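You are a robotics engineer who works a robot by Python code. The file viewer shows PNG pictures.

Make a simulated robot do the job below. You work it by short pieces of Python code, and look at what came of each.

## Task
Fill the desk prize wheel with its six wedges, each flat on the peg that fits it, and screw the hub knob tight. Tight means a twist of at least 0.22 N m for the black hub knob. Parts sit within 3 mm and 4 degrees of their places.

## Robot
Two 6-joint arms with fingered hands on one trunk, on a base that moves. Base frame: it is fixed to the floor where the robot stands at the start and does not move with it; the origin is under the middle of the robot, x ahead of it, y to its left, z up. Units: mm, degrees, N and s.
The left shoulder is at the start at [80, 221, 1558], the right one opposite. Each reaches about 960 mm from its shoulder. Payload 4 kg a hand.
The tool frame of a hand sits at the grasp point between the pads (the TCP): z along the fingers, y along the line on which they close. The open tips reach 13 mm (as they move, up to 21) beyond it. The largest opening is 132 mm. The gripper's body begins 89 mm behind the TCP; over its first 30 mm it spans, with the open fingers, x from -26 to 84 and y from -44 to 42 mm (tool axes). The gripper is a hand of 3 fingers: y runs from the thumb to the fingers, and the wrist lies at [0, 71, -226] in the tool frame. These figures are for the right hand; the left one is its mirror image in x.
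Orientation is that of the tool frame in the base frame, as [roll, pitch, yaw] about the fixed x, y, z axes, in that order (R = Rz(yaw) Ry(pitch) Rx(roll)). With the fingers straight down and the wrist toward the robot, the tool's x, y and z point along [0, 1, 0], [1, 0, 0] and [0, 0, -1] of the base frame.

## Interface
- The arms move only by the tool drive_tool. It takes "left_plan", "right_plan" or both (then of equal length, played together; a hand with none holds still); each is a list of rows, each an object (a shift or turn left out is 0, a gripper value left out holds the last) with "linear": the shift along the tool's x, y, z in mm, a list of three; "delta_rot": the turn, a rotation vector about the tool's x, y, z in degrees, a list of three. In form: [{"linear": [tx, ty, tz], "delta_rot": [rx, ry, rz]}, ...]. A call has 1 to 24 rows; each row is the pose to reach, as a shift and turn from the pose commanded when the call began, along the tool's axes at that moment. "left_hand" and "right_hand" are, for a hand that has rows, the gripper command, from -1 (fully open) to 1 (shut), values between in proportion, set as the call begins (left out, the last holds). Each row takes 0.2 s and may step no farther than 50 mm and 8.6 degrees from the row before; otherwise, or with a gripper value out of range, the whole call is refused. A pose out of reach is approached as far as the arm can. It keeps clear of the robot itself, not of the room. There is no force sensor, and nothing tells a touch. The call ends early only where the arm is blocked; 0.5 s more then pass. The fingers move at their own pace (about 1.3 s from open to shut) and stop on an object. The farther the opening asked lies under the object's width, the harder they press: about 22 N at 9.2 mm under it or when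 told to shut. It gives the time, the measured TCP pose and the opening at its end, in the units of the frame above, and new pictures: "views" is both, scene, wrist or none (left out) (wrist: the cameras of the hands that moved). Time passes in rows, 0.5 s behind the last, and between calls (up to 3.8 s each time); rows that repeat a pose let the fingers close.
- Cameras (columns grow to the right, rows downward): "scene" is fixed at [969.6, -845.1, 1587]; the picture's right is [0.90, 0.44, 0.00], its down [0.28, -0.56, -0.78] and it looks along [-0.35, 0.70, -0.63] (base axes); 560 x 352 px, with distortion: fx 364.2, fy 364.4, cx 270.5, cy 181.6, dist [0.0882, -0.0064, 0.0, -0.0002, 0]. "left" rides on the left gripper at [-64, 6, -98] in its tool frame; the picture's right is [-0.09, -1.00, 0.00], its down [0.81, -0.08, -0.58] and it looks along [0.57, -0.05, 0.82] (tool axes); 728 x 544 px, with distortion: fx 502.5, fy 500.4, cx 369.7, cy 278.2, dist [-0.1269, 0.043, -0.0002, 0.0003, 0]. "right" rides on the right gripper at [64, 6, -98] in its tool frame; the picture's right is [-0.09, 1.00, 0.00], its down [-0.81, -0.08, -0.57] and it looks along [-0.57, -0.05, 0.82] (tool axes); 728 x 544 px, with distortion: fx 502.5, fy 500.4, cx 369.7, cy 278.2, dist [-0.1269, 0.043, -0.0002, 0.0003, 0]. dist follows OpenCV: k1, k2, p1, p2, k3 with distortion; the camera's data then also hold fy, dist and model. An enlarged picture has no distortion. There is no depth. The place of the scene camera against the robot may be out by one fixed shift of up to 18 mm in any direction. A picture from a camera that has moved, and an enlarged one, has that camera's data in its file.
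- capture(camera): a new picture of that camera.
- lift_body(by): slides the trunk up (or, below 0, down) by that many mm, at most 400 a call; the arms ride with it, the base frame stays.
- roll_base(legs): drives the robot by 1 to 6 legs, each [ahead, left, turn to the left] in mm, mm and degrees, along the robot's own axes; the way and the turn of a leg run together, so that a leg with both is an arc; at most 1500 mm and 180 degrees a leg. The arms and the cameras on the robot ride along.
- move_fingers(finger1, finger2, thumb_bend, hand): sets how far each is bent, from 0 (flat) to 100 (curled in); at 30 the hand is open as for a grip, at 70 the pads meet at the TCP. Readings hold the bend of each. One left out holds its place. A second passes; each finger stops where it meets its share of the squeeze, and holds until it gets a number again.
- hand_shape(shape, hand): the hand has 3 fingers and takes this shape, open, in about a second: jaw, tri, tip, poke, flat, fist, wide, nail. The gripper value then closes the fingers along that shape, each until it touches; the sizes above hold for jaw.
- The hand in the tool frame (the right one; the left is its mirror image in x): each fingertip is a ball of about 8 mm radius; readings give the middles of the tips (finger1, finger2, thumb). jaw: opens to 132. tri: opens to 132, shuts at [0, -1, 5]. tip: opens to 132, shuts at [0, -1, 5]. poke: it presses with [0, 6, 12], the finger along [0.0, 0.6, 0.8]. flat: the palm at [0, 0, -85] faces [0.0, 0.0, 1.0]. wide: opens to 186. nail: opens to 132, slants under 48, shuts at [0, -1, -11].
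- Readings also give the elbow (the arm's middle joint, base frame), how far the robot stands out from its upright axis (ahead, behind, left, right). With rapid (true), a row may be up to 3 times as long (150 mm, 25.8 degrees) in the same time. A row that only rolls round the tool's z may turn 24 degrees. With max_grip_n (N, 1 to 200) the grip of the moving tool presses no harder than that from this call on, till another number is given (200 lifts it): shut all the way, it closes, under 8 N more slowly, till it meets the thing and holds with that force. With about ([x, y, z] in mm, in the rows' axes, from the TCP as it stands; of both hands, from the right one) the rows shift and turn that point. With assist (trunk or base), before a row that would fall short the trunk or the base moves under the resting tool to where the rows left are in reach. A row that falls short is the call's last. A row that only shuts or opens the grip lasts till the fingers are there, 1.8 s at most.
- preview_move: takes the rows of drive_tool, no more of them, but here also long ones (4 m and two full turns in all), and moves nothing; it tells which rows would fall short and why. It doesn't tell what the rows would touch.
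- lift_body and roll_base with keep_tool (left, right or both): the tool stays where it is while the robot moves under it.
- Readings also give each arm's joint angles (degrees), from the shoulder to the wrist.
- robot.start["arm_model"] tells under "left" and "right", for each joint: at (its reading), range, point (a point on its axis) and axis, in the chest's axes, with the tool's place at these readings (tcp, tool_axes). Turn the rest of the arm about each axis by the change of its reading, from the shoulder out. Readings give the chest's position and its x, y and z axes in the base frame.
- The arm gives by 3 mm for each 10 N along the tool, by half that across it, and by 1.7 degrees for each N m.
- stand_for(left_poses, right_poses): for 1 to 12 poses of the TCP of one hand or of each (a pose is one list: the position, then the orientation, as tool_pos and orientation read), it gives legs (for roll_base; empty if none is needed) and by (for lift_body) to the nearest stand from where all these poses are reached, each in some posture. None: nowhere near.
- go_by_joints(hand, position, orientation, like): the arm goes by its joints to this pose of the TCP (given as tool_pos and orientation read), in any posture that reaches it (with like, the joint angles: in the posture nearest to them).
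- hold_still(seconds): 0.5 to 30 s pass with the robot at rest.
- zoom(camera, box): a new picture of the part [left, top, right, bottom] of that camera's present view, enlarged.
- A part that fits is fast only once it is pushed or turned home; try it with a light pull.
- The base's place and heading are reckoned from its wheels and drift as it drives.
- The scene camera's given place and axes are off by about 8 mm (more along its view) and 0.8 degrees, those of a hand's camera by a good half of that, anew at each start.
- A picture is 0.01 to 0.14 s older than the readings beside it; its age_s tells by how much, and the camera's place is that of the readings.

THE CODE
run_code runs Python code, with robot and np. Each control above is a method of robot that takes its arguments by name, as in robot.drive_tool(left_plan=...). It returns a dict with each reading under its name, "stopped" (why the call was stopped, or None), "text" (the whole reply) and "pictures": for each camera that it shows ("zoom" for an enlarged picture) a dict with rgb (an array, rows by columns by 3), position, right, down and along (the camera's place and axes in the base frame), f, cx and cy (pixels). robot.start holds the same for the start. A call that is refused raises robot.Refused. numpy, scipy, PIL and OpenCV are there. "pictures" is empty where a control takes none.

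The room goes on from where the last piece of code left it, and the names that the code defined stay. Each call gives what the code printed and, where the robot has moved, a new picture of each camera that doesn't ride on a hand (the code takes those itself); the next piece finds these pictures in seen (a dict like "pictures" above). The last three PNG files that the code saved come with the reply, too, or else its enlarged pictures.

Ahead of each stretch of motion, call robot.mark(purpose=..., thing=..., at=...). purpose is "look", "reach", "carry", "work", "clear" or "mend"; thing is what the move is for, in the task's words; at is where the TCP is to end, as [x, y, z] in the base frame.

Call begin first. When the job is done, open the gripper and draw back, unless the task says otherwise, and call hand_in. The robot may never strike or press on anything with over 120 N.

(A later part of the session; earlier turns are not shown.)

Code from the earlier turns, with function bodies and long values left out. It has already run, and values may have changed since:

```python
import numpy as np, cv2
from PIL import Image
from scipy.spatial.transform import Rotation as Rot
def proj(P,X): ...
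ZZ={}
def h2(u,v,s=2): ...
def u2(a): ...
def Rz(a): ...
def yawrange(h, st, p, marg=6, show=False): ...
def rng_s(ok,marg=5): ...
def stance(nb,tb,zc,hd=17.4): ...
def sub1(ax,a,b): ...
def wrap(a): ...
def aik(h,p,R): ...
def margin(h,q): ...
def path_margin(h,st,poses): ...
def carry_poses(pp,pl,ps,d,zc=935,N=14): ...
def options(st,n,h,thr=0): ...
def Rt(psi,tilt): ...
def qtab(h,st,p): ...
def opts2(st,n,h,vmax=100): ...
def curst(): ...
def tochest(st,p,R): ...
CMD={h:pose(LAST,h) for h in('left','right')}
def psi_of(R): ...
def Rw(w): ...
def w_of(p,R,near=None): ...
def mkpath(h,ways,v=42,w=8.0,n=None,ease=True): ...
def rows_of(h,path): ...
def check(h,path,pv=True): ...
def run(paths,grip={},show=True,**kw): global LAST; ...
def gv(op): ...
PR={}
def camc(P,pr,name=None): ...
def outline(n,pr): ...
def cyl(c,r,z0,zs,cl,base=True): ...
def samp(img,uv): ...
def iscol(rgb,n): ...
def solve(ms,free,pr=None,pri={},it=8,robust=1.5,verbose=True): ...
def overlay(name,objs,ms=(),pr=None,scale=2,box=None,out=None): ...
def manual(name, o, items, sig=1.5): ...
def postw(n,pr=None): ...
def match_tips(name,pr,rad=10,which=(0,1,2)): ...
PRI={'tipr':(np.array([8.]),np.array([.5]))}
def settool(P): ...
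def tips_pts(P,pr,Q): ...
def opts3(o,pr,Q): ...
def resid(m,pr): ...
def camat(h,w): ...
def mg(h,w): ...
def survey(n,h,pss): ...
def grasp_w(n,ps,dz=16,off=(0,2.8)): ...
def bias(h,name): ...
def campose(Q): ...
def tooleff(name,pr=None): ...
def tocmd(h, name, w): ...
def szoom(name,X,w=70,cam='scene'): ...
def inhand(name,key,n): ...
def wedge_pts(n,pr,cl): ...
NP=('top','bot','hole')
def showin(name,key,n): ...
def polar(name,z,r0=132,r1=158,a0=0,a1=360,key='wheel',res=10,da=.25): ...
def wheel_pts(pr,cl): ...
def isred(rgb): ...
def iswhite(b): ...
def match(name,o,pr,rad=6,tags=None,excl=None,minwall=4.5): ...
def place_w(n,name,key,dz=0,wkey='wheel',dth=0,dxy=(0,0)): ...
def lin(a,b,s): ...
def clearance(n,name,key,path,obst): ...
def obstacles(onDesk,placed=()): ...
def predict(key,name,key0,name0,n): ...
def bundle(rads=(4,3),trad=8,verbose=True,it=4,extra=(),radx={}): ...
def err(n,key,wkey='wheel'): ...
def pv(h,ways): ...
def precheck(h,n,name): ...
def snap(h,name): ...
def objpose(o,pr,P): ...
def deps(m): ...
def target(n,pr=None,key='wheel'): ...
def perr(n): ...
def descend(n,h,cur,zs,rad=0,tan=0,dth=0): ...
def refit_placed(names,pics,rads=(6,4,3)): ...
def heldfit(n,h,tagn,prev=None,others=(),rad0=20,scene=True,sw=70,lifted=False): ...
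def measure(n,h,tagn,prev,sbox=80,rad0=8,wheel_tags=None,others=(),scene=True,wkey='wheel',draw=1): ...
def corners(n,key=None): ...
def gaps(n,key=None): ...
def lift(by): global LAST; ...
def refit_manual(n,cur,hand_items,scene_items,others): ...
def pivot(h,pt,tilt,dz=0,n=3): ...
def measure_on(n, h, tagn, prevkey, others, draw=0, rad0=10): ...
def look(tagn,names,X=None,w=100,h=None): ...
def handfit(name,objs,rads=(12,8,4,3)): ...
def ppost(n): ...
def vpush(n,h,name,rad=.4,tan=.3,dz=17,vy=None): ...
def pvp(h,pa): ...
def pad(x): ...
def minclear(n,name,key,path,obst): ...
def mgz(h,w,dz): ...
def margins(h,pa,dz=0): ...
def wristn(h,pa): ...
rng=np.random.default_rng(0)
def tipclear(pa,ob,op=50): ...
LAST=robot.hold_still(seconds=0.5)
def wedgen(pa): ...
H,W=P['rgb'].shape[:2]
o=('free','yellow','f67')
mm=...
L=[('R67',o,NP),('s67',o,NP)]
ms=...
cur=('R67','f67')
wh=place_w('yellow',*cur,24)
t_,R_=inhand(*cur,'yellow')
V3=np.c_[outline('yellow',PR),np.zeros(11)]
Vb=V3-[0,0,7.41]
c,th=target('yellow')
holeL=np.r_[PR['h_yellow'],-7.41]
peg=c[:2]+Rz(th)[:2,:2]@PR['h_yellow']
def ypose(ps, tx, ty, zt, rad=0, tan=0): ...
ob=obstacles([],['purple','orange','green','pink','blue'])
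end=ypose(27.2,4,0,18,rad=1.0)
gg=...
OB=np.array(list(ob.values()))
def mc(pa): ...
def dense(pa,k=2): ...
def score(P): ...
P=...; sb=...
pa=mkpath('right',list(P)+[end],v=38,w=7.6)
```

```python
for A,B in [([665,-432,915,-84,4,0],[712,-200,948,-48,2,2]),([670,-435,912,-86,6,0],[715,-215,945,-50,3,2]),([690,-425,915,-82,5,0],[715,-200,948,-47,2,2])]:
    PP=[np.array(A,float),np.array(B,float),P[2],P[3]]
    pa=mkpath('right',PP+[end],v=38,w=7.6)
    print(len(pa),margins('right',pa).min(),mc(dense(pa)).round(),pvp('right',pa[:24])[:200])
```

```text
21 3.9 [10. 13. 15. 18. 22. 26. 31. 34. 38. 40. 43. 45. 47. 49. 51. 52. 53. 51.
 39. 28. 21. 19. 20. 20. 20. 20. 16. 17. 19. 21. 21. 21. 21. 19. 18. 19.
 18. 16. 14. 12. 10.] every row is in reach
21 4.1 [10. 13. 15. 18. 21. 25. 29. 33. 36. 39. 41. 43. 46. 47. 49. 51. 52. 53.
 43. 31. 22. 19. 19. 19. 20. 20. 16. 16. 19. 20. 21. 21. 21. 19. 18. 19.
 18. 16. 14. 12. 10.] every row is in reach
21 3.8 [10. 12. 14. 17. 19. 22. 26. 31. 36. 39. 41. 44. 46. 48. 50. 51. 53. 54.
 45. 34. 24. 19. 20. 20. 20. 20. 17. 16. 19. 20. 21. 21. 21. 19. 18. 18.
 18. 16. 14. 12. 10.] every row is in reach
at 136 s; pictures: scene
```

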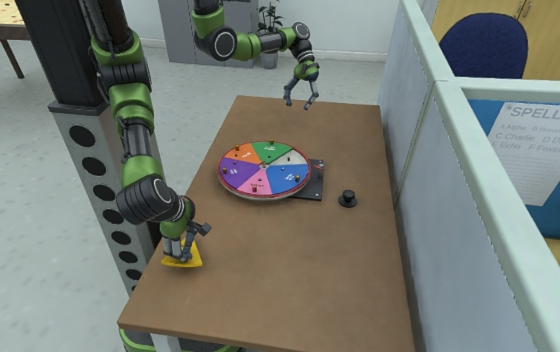

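```python
PP=[np.array([670,-435,912,-86,6,0.]),np.array([715,-215,945,-50,3,2.]),P[2],P[3]]
pa=mkpath('right',PP+[end],v=38,w=7.6)
robot.mark(purpose='carry',thing='yellow wedge',at=list(end[:3]))
run({'right':pa});print(LAST['right_fingertips'],LAST['right_bend'])
OTH=[('placed','green'),('placed','blue')]
cur=measure('yellow','right',68,cur,others=OTH,rad0=12,draw=2)
gaps('yellow',cur[1])
def lzoom(name,X,w=120):
    QL=camc(ZZ['L65'],PR);u,v=proj(QL,np.array(X,float))[0]
    P_=dict(robot.zoom(camera='left',box=[float(a) for a in(u-w/2,v-w*.374,u+w/2,v+w*.374)])['pictures']['zoom']);P_['hand']='left';ZZ[name]=P_
    Image.fromarray(cv2.resize(P_['rgb'][::-1,::-1].copy(),None,fx=1.6,fy=1.6,interpolation=cv2.INTER_CUBIC)).save(name+'.png');return P_
lzoom('lz68',[592,50,900],210)
```

```text
right cmd [611.45  87.33 935.37  27.2    4.     0.  ] meas [608.3  88.1 937.7  27.4   3.9   0.1] open 1.6 q [-45.2, 31.7, 0.0, 44.3, 25.9, -111.7, 37.5] chest 1577.8 t 140.2
[[12.6, 3.0, 2.7], [-12.1, 1.7, 1.9], [0.2, -1.0, -0.4]] [73.0, 73.0, 77.0]
R68 tool by camera [607.78  87.06 936.05  27.27   3.94   0.18]
[('R68', 'wheel', 35, 0.18), ('R68', 'placed', 47, 0.11), ('R68', 'placed', 18, 0.13), ('R68', 'free', 64, 0.06), ('s68', 'free', 121, 0.12)] n [ 1.41 -0.53  0.29 -0.11  0.04 -0.02]
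R68 post base in tool [ 0.28 15.86  8.42] hole [-16.91 -17.42  19.32] normal [ -0.58 -17.56] axis 62.71
yellow hole err (radial,tang,z) [-0.07  1.24 29.34] yaw 1.77 tilt [ -5.55 -12.78] | tip [ 1.83 -1.58 14.55] c1 [-0.24  3.25 43.52] mid [-1.4   3.36 40.8 ] c9 [-2.13  2.79 34.46]
yellow gaps ['to green tip 4.87 out 1.38', 'to blue tip 0.93 out 6.51'] rim [0.43 0.63 0.63]
at 140 s; pictures: scene, ov_R68.png, ov_s68.png, lz68.png
```

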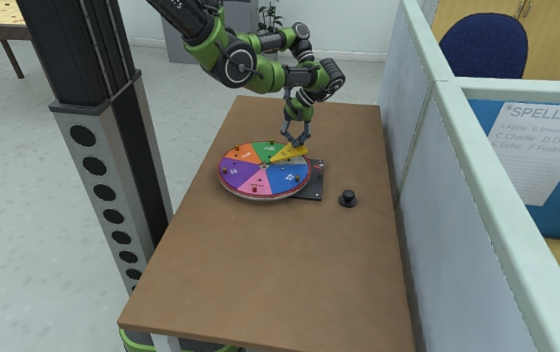

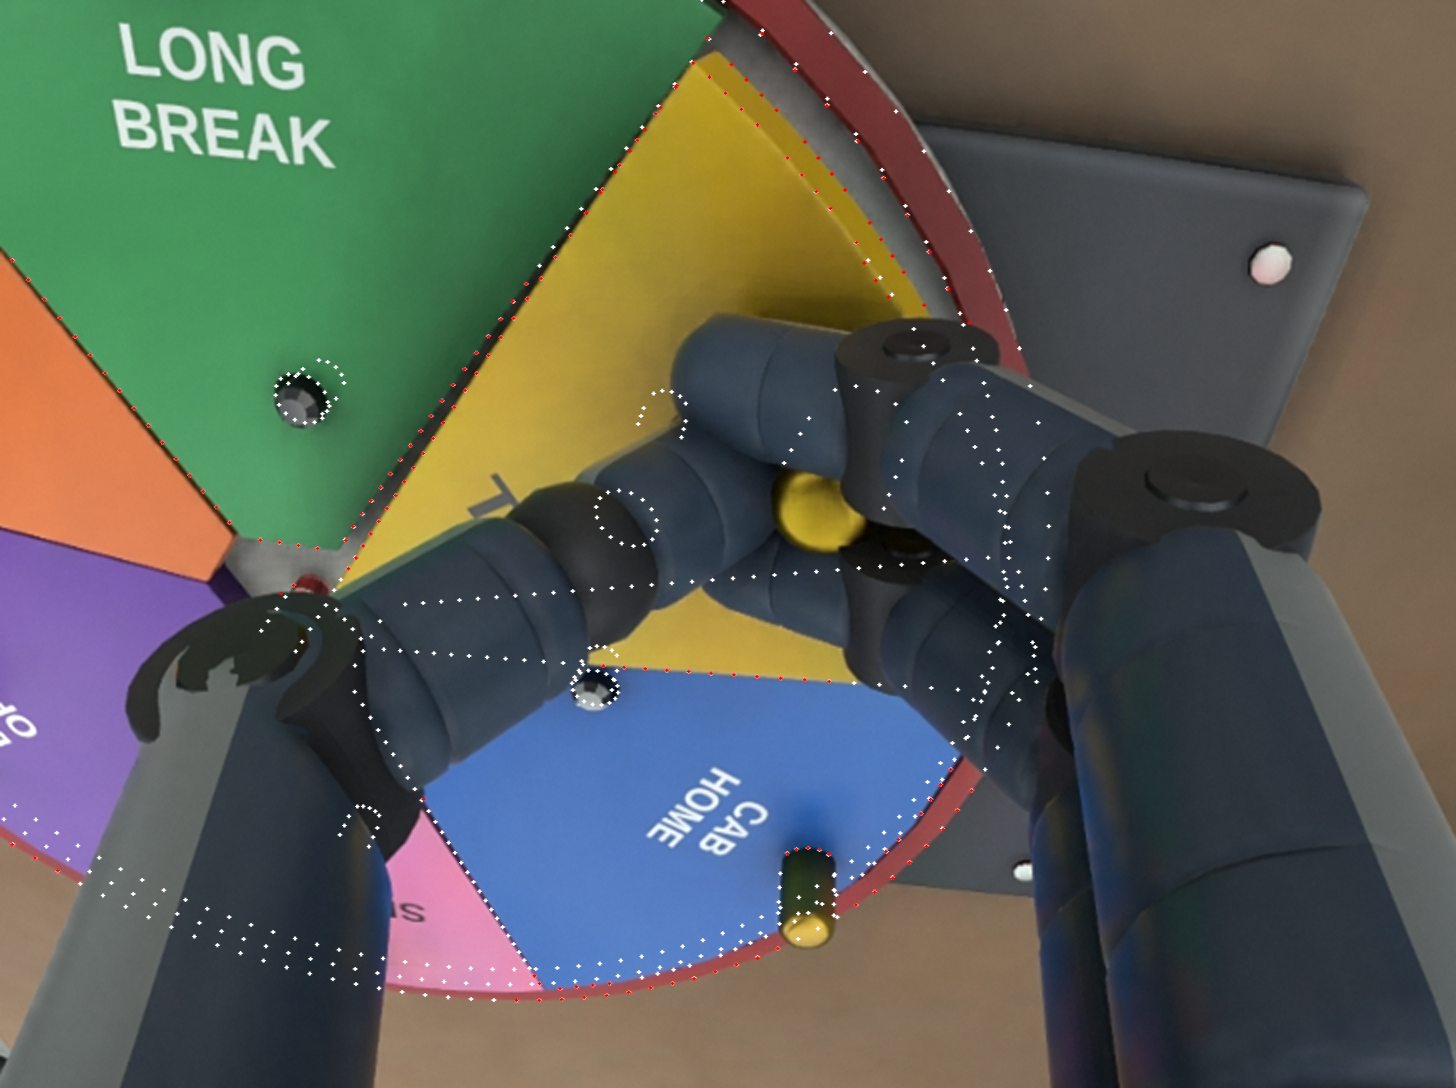

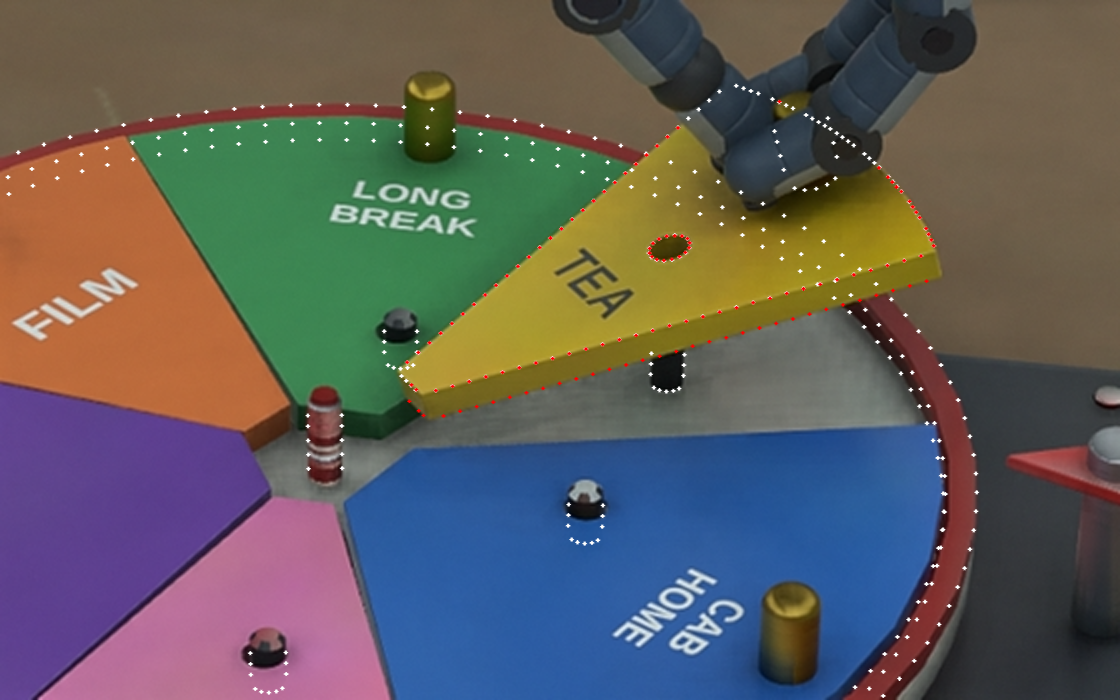

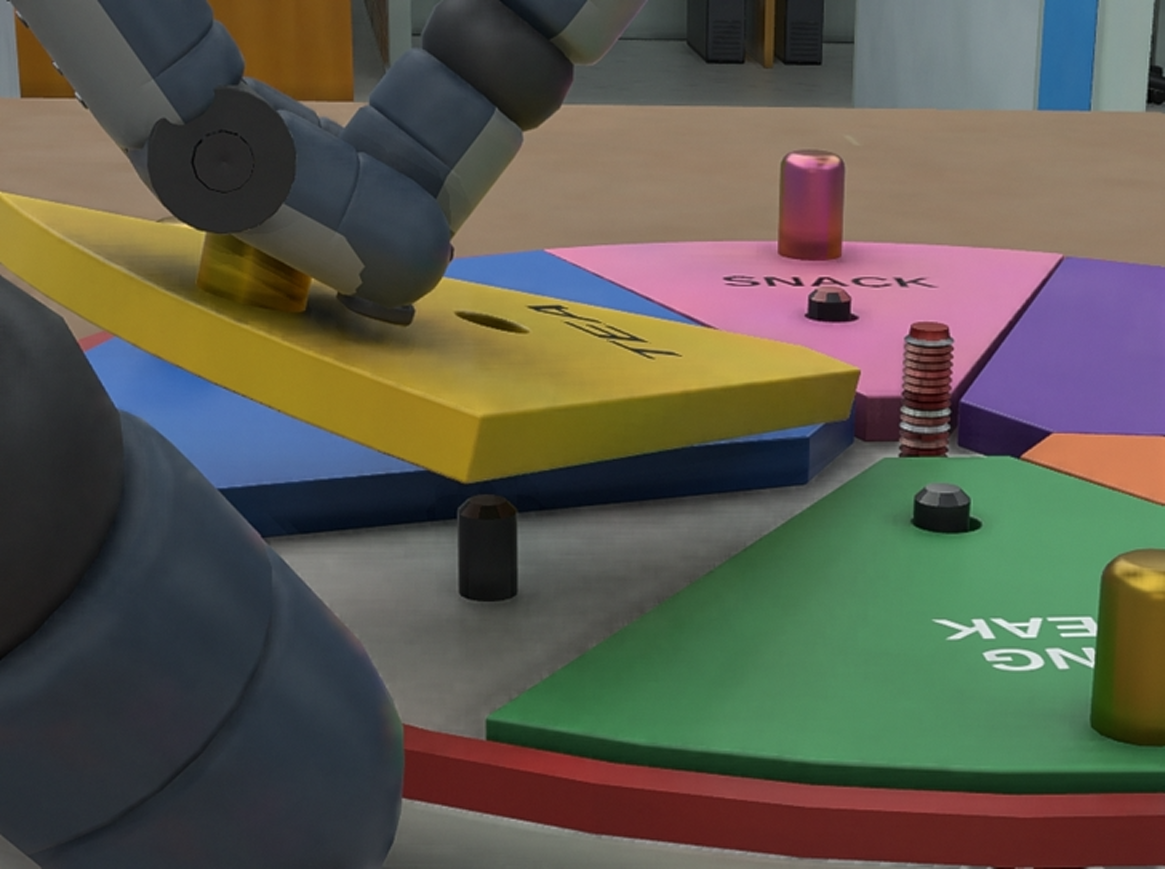

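```python
c,th=target('yellow');peg=c[:2]+Rz(th)[:2,:2]@PR['h_yellow']
def ytarget(cur,dd,tx,ty=0,zt=0,rad=0,tan=0,dth=0,G=(0,10,-10),hz=-7.41):
    t,R=inhand(*cur,'yellow');G=np.array(G,float)
    for sg in (1,-1):
        D=Rot.from_rotvec([sg*dd,0,0],degrees=True).as_matrix()
        if dd==0 or abs((D@R)[1,2])<abs(R[1,2]) or (sg==-1):break
    t=G+D@(t-G);R=D@R;ps=27.
    for _ in range(4):
        ax=(Rw(np.r_[0,0,0,ps,tx,ty])@R)[:,0];ps+=float(wrap(th+dth-np.degrees(np.arctan2(ax[1],ax[0]))))
    H=Rw(np.r_[0,0,0,ps,tx,ty]);hh=H@(t+R@np.r_[PR['h_yellow'],hz]);Wv=np.array([H@(t+R@v) for v in Vb]);low=Wv[:,2].min()
    w=np.r_[peg+rad*u2(th)+tan*u2(th+90)-hh[:2],PR['wheel'][2]+0.37+zt-low,ps,tx,ty]
    tipc=Rz(th).T@((Wv[0]+Wv[10])/2+w[:3]-np.r_[c[:2],PR['wheel'][2]])
    print('w',w.round(1),mgz('right',w,0),'in-hand droop %.1f'%np.degrees(np.arcsin(R[1,2])),'hole z %.1f'%(hh[2]+w[2]-PR['wheel'][2]),'tip',tipc.round(1),'corner z',(Wv[[1,9],2]+w[2]-PR['wheel'][2]).round(1))
    return w
for dd,tx in ((0,4),(3,4),(6,3.5),(10,2.5),(14,1.5),(16.5,1)):ytarget(cur,dd,tx)
ws=[ytarget(cur,0,4,zt=9.5),ytarget(cur,0,4,zt=4.5),ytarget(cur,0,4,zt=0),ytarget(cur,1,4,zt=0)]
pa=[tocmd('right',cur[0],w) for w in ws];print(w_of(*CMD['right']),pa[-1]);t=pvp('right',pa);print(t)
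```

```text
w [609.5  85.8 921.7  24.9   4.    0. ] (8.0, array([ -44.,   34.,   38.,   26., -107.,   37.])) in-hand droop -17.8 hole z 16.2 tip [20.2 -0.   0.9] corner z [30.3 21.2]
w [611.   86.6 916.9  25.2   4.    0. ] (9.6, array([ -44.,   35.,   34.,   26., -105.,   36.])) in-hand droop -14.8 hole z 12.9 tip [19.6 -0.   0.8] corner z [23.9 17. ]
w [612.3  87.2 912.7  25.3   3.5   0. ] (11.0, array([ -44.,   36.,   32.,   25., -104.,   35.])) in-hand droop -11.8 hole z 10.1 tip [19.2 -0.   0.7] corner z [18.5 13.4]
w [613.9  88.  907.5  25.5   2.5   0. ] (12.7, array([ -45.,   36.,   31.,   25., -102.,   35.])) in-hand droop -7.8 hole z 6.7 tip [18.8 -0.   0.6] corner z [12.  9.]
w [615.3  88.8 902.2  25.6   1.5   0. ] (14.4, array([ -45.,   36.,   30.,   24., -101.,   34.])) in-hand droop -3.8 hole z 3.3 tip [18.6 -0.   0.4] corner z [5.5 4.7]
w [616.3  89.2 898.7  25.6   1.    0. ] (15.6, array([-45.,  37.,  29.,  24., -99.,  34.])) in-hand droop -1.3 hole z 1.1 tip [18.6 -0.   0.4] corner z [1.2 1.8]
w [609.5  85.8 931.2  24.9   4.    0. ] (5.6, array([ -44.,   33.,   41.,   27., -109.,   38.])) in-hand droop -17.8 hole z 25.7 tip [20.2 -0.  10.4] corner z [39.8 30.7]
w [609.5  85.8 926.2  24.9   4.    0. ] (6.8, array([ -44.,   33.,   39.,   26., -108.,   37.])) in-hand droop -17.8 hole z 20.7 tip [20.2 -0.   5.4] corner z [34.8 25.7]
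w [609.5  85.8 921.7  24.9   4.    0. ] (8.0, array([ -44.,   34.,   38.,   26., -107.,   37.])) in-hand droop -17.8 hole z 16.2 tip [20.2 -0.   0.9] corner z [30.3 21.2]
w [610.   86.  920.1  25.    4.    0. ] (8.5, array([ -44.,   34.,   36.,   26., -106.,   37.])) in-hand droop -16.8 hole z 15.1 tip [20.  -0.   0.9] corner z [28.2 19.8]
[611.45  87.33 935.37  27.2    4.     0.  ] [612.39  85.71 919.99  24.89   4.07  -0.07]
every row is in reach
at 140 s; pictures: scene
```

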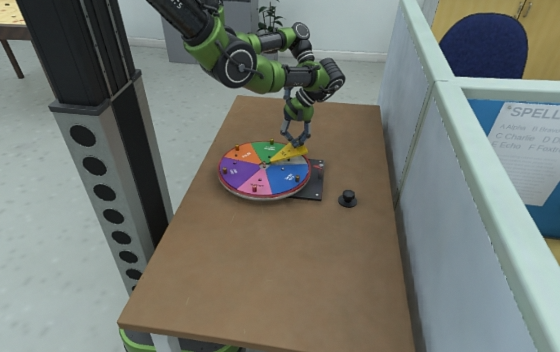

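```python
ws=[ytarget(cur,0,4,zt=10.5,rad=3.5),ytarget(cur,0,4,zt=5,rad=3.5),ytarget(cur,0,4,zt=1.5,rad=1.5),ytarget(cur,0.7,4,zt=0,rad=0)]
pa=[tocmd('right',cur[0],w) for w in ws];t=pvp('right',pa);print(t)
if 'every row' in t:
    robot.mark(purpose='carry',thing='yellow wedge',at=list(pa[-1][:3]))
    run({'right':pa})
    cur=measure('yellow','right',69,cur,others=OTH,rad0=10,draw=0);gaps('yellow',cur[1]);overlay('s69',[('free','yellow',cur[1])],[]);lzoom('lz69',[592,50,895],210)
```

```text
w [611.7  88.5 932.2  24.9   4.    0. ] (6.0, array([ -44.,   33.,   40.,   27., -109.,   38.])) in-hand droop -17.8 hole z 26.7 tip [23.7 -0.  11.4] corner z [40.8 31.7]
w [611.7  88.5 926.7  24.9   4.    0. ] (7.4, array([ -44.,   34.,   38.,   26., -108.,   37.])) in-hand droop -17.8 hole z 21.2 tip [23.7 -0.   5.9] corner z [35.3 26.2]
w [610.5  87.  923.2  24.9   4.    0. ] (7.9, array([ -44.,   34.,   37.,   26., -107.,   37.])) in-hand droop -17.8 hole z 17.7 tip [21.7 -0.   2.4] corner z [31.8 22.7]
w [609.9  86.  920.6  25.    4.    0. ] (8.4, array([ -44.,   34.,   37.,   26., -107.,   37.])) in-hand droop -17.1 hole z 15.4 tip [20.1 -0.   0.9] corner z [28.8 20.2]
every row is in reach
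right cmd [612.24  85.63 920.47  24.86   4.07  -0.07] meas [609.9  85.9 922.   24.8   4.    0. ] open 1.6 q [-44.6, 32.7, 0.0, 40.0, 26.5, -107.9, 37.7] chest 1577.8 t 142.1
R69 tool by camera [609.76  84.72 921.19  24.67   4.     0.15]
[('R69', 'wheel', 33, 0.16), ('R69', 'placed', 15, 0.05), ('R69', 'placed', 23, 0.16), ('R69', 'free', 64, 0.09), ('s69', 'free', 113, 0.13)] n [ 1.93 -0.66 -0.08 -0.06  0.09 -0.14]
R69 post base in tool [ 0.21 15.78  8.55] hole [-17.04 -17.63  18.97] normal [ -0.4  -16.87] axis 62.74
yellow hole err (radial,tang,z) [-0.53 -0.77 15.  ] yaw -0.65 tilt [ -5.34 -11.99] | tip [ 0.85 -0.65  1.13] c1 [-2.47 -0.62 28.42] mid [-1.66 -0.85 25.76] c9 [-0.49 -1.05 19.7 ]
yellow gaps ['to green tip 3.82 out 5.55', 'to blue tip 1.37 out 2.01'] rim [1.36 1.05 0.52]
at 142 s; pictures: scene, s69.png, ov_s69.png, lz69.png
```

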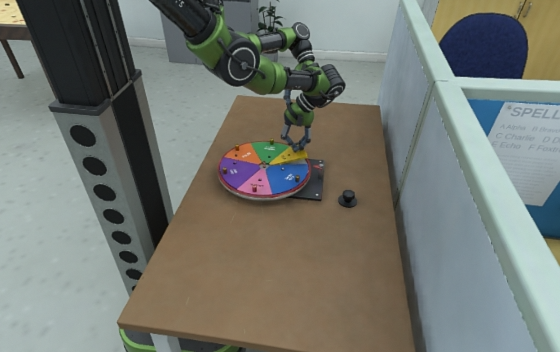

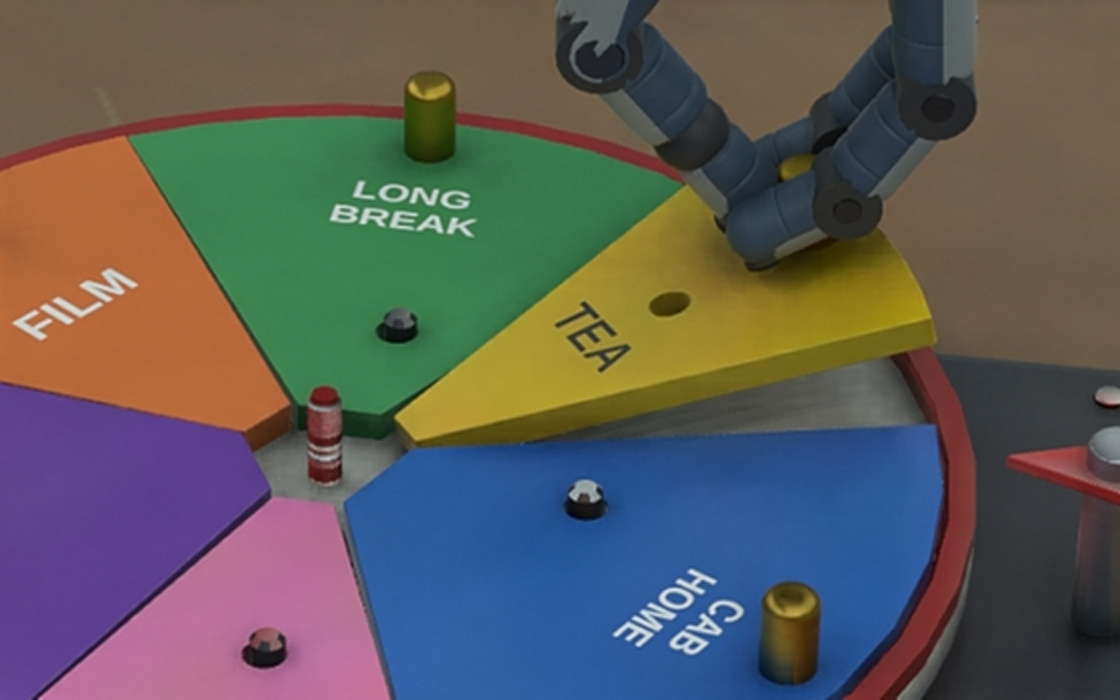

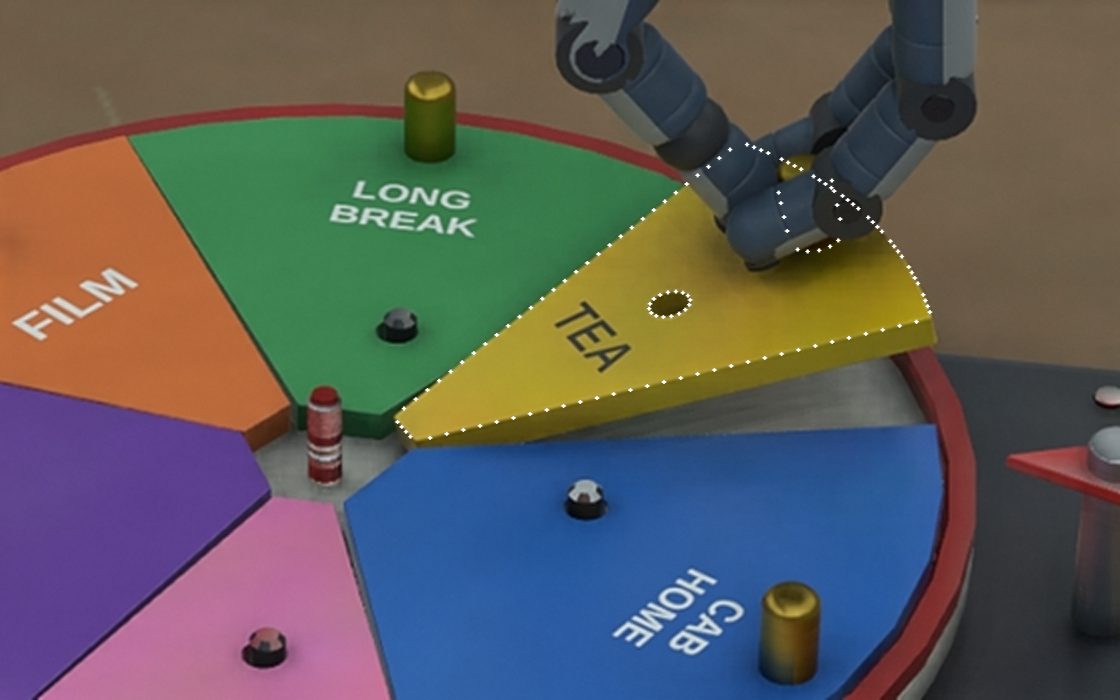

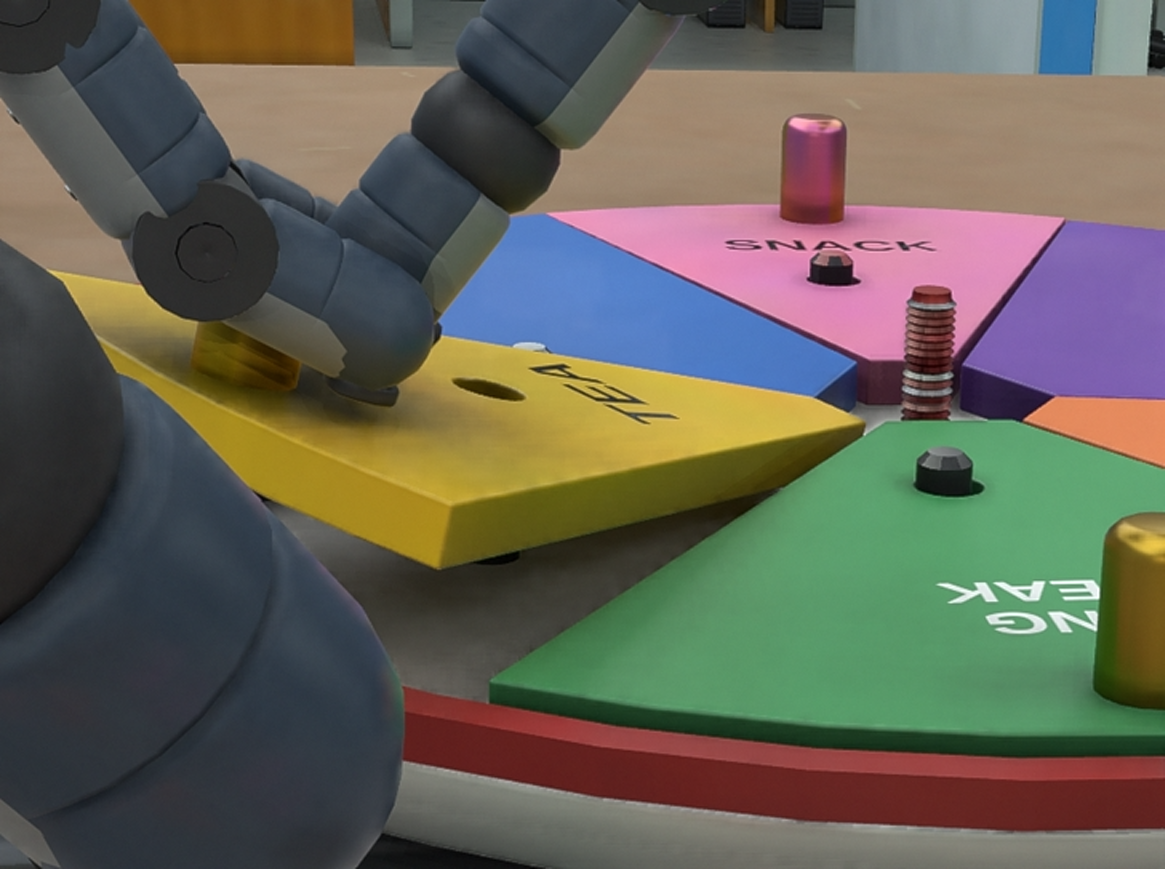

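```python
ws=[ytarget(cur,2,4,hz=-6,tan=0.2),ytarget(cur,4.2,3.7,hz=-5,tan=0.2),ytarget(cur,6.5,3.3,hz=-5,tan=0.2)]
pa=[tocmd('right',cur[0],w) for w in ws];t=pvp('right',pa);print(t)
if 'every row' in t:
    run({'right':pa});print(LAST['right_fingertips'])
    prevcur=cur
    cur=measure('yellow','right',70,cur,others=OTH,rad0=14,draw=1);gaps('yellow',cur[1]);overlay('s70',[('free','yellow',cur[1])],[]);lzoom('lz70',[592,50,895],210)
```

```text
w [610.8  86.8 917.3  25.1   4.    0. ] (9.5, array([ -44.,   35.,   35.,   26., -105.,   36.])) in-hand droop -15.1 hole z 14.5 tip [19.9  0.1  0.8] corner z [24.5 17.1]
w [611.9  87.4 914.1  25.2   3.7   0. ] (10.6, array([ -44.,   36.,   33.,   26., -104.,   35.])) in-hand droop -12.9 hole z 13.4 tip [19.7  0.   0.8] corner z [20.4 14.3]
w [612.8  87.8 910.9  25.3   3.3   0. ] (11.7, array([ -44.,   36.,   32.,   25., -103.,   35.])) in-hand droop -10.6 hole z 11.2 tip [19.3  0.1  0.7] corner z [16.3 11.6]
every row is in reach
right cmd [613.46  87.61 910.59  25.34   3.36  -0.17] meas [612.5  87.7 912.2  25.4   3.4  -0. ] open 1.0 q [-44.8, 34.2, 0.0, 35.5, 25.5, -105.0, 36.0] chest 1577.8 t 143.1
[[12.6, 3.0, 2.7], [-12.1, 1.7, 1.9], [0.2, -1.0, -0.4]]
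R70 tool by camera [611.42  87.58 913.83  25.5    3.49  -0.07]
[('R70', 'wheel', 27, 0.2), ('R70', 'placed', 10, 0.03), ('R70', 'placed', 23, 0.17), ('R70', 'free', 63, 0.1), ('s70', 'free', 109, 0.14)] n [ 0.75 -1.18  2.32  0.09  0.09  0.01]
R70 post base in tool [-0.13 14.39  8.95] hole [-17.34 -19.99  15.64] normal [  0.87 -11.36] axis 63.45
yellow hole err (radial,tang,z) [-0.55  0.07  8.61] yaw -0.12 tilt [-4.3  -6.84] | tip [-0.09 -0.08  0.78] c1 [-1.16  0.31 17.33] mid [-0.92  0.2  14.78] c9 [-0.55  0.05 10.27]
yellow gaps ['to green tip 2.50 out 4.14', 'to blue tip 1.47 out 3.26'] rim [1.11 0.96 0.78]
at 143 s; pictures: scene, ov_R70.png, ov_s70.png, lz70.png
```

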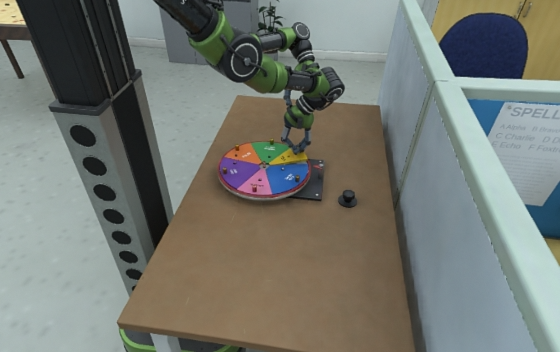

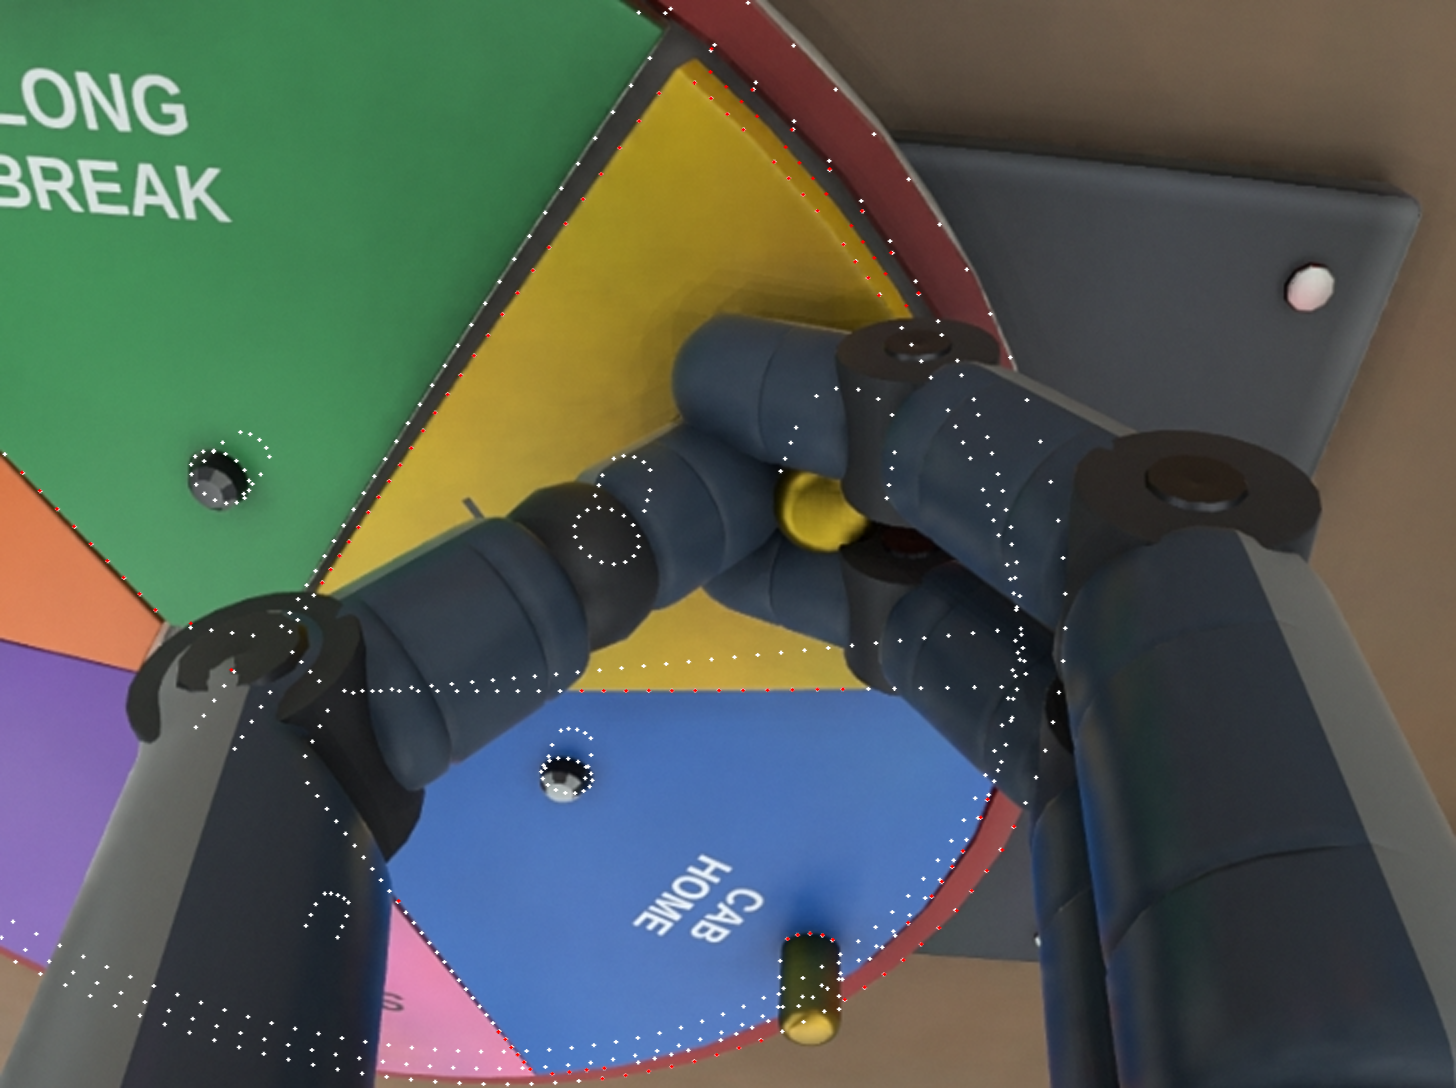

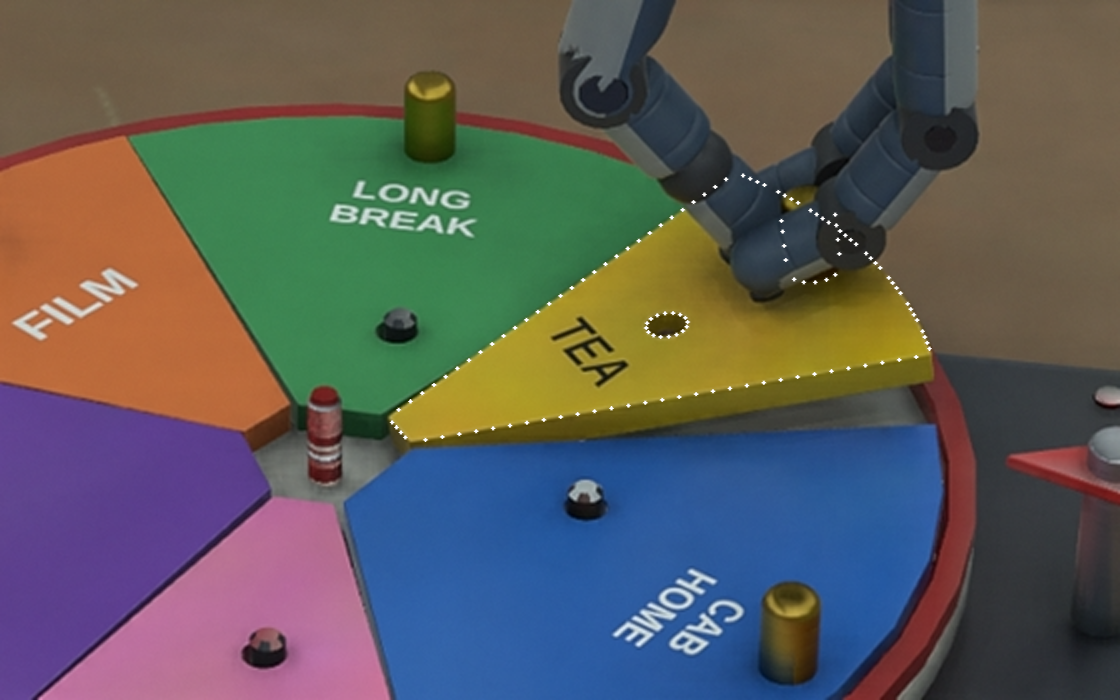

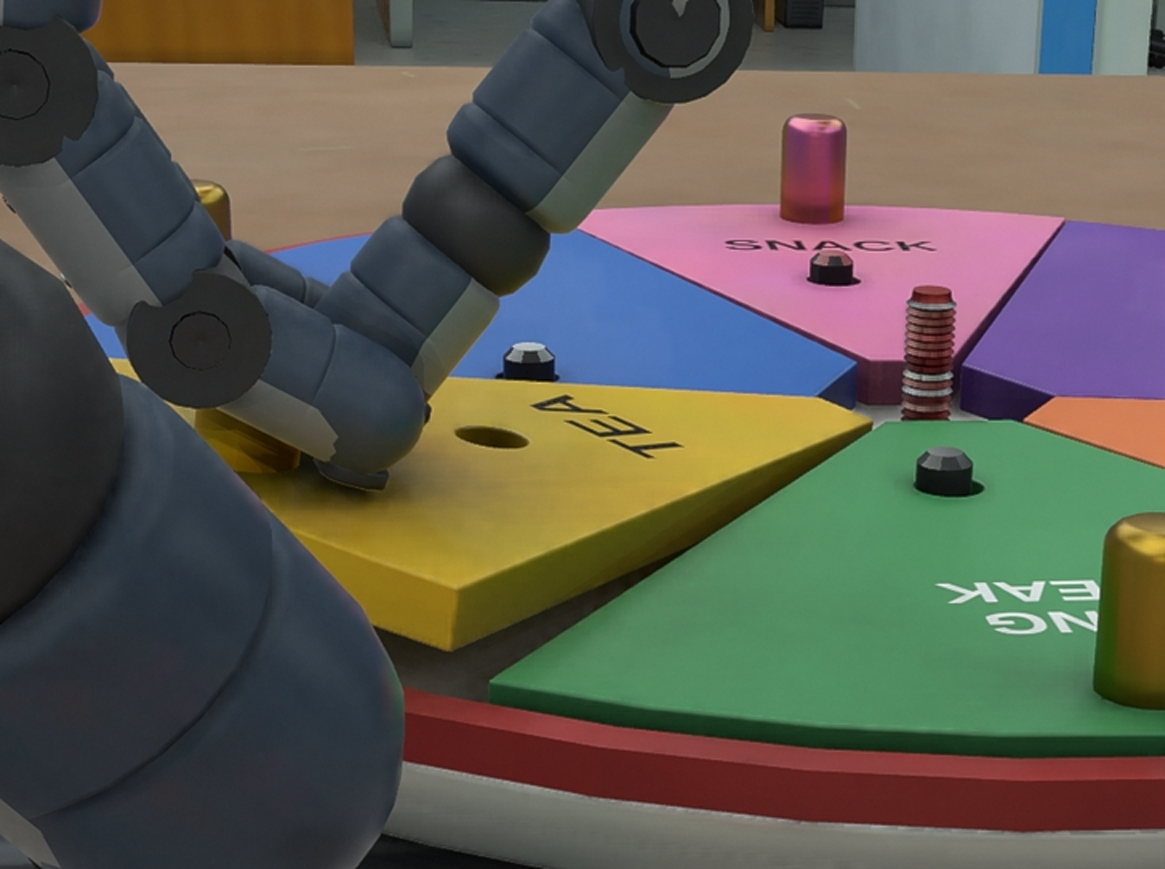

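```python
G=(0,6,-4)
ws=[ytarget(cur,2.8,2.8,0.8,hz=-4,rad=-0.5,G=G),ytarget(cur,5.6,2.3,1.4,hz=-4,rad=-0.5,G=G),ytarget(cur,8,1.8,1.6,hz=-4,rad=-0.5,G=G),ytarget(cur,10,1.5,1.2,hz=-4,rad=-0.4,G=G)]
pa=[tocmd('right',cur[0],w) for w in ws];t=pvp('right',pa);print(t,pa[-1])
if 'every row' in t:
    run({'right':pa});print(LAST['right_fingertips'])
    c,th=target('yellow');PR['_y']=np.r_[c+[0,0,.5],0,-0.5,th]
    cur=measure_on('yellow','right',71,'_y',OTH,draw=1,rad0=8);overlay('s71',[('free','yellow',cur[1])],[]);lzoom('lz71',[592,50,895],210)
```

```text
w [612.7  87.6 908.2  25.6   2.8   0.8] (12.0, array([ -44.,   35.,   33.,   25., -103.,   34.])) in-hand droop -8.6 hole z 10.4 tip [18.6 -0.2  0.6] corner z [13.1  8.8]
w [613.5  87.8 904.8  25.7   2.3   1.4] (12.8, array([ -44.,   35.,   33.,   25., -102.,   34.])) in-hand droop -5.8 hole z 8.0 tip [18.4 -0.1  0.5] corner z [8.1 6.3]
w [614.1  88.1 901.8  25.7   1.8   1.6] (13.6, array([ -44.,   35.,   33.,   25., -101.,   33.])) in-hand droop -3.4 hole z 6.0 tip [18.2 -0.   0.4] corner z [4.  3.9]
w [614.6  88.5 898.8  25.6   1.5   1.2] (14.8, array([ -44.,   35.,   31.,   25., -100.,   33.])) in-hand droop -1.4 hole z 4.0 tip [18.2  0.   0.5] corner z [0.4 0.9]
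every row is in reach [615.85  88.51 898.33  25.41   1.46   1.03]
right cmd [615.85  88.51 898.33  25.41   1.46   1.03] meas [613.4   86.7  899.3   25.51   1.4    1.  ] open 0.0 q [-44.7, 33.2, 0.0, 35.6, 24.8, -102.1, 34.7] chest 1577.8 t 144.5
[[11.6, 3.4, 3.4], [-12.1, 1.7, 1.9], [0.2, -1.0, -0.4]]
R71 tool by camera [613.37  86.52 900.11  25.31   1.53   1.07]
[('R71', 'wheel', 12, 0.47), ('R71', 'placed', 6, 0.12), ('R71', 'placed', 24, 0.32), ('R71', 'free', 41, 0.14), ('s71', 'free', 70, 0.47)] n [-0.61 -3.61 -3.6   0.06  0.59 -0.03]
R71 post base in tool [-0.55 12.15 11.44] hole [-17.73 -22.85  12.98] normal [ 5.   -4.96] axis 63.89
yellow hole err (radial,tang,z) [0.5  3.29 0.01] yaw -0.08 tilt [-5.23 -1.81] | tip [ 0.52  3.31 -1.65] c1 [0.34 3.48 5.68] mid [0.47 3.29 1.64] c9 [ 0.61  3.09 -2.92]
yellow gaps ['to green tip -0.57 out 1.59', 'to blue tip 4.51 out 6.42'] rim [ 1.3   0.19 -0.7 ]
at 145 s; pictures: scene, ov_R71.png, ov_s71.png, lz71.png
```

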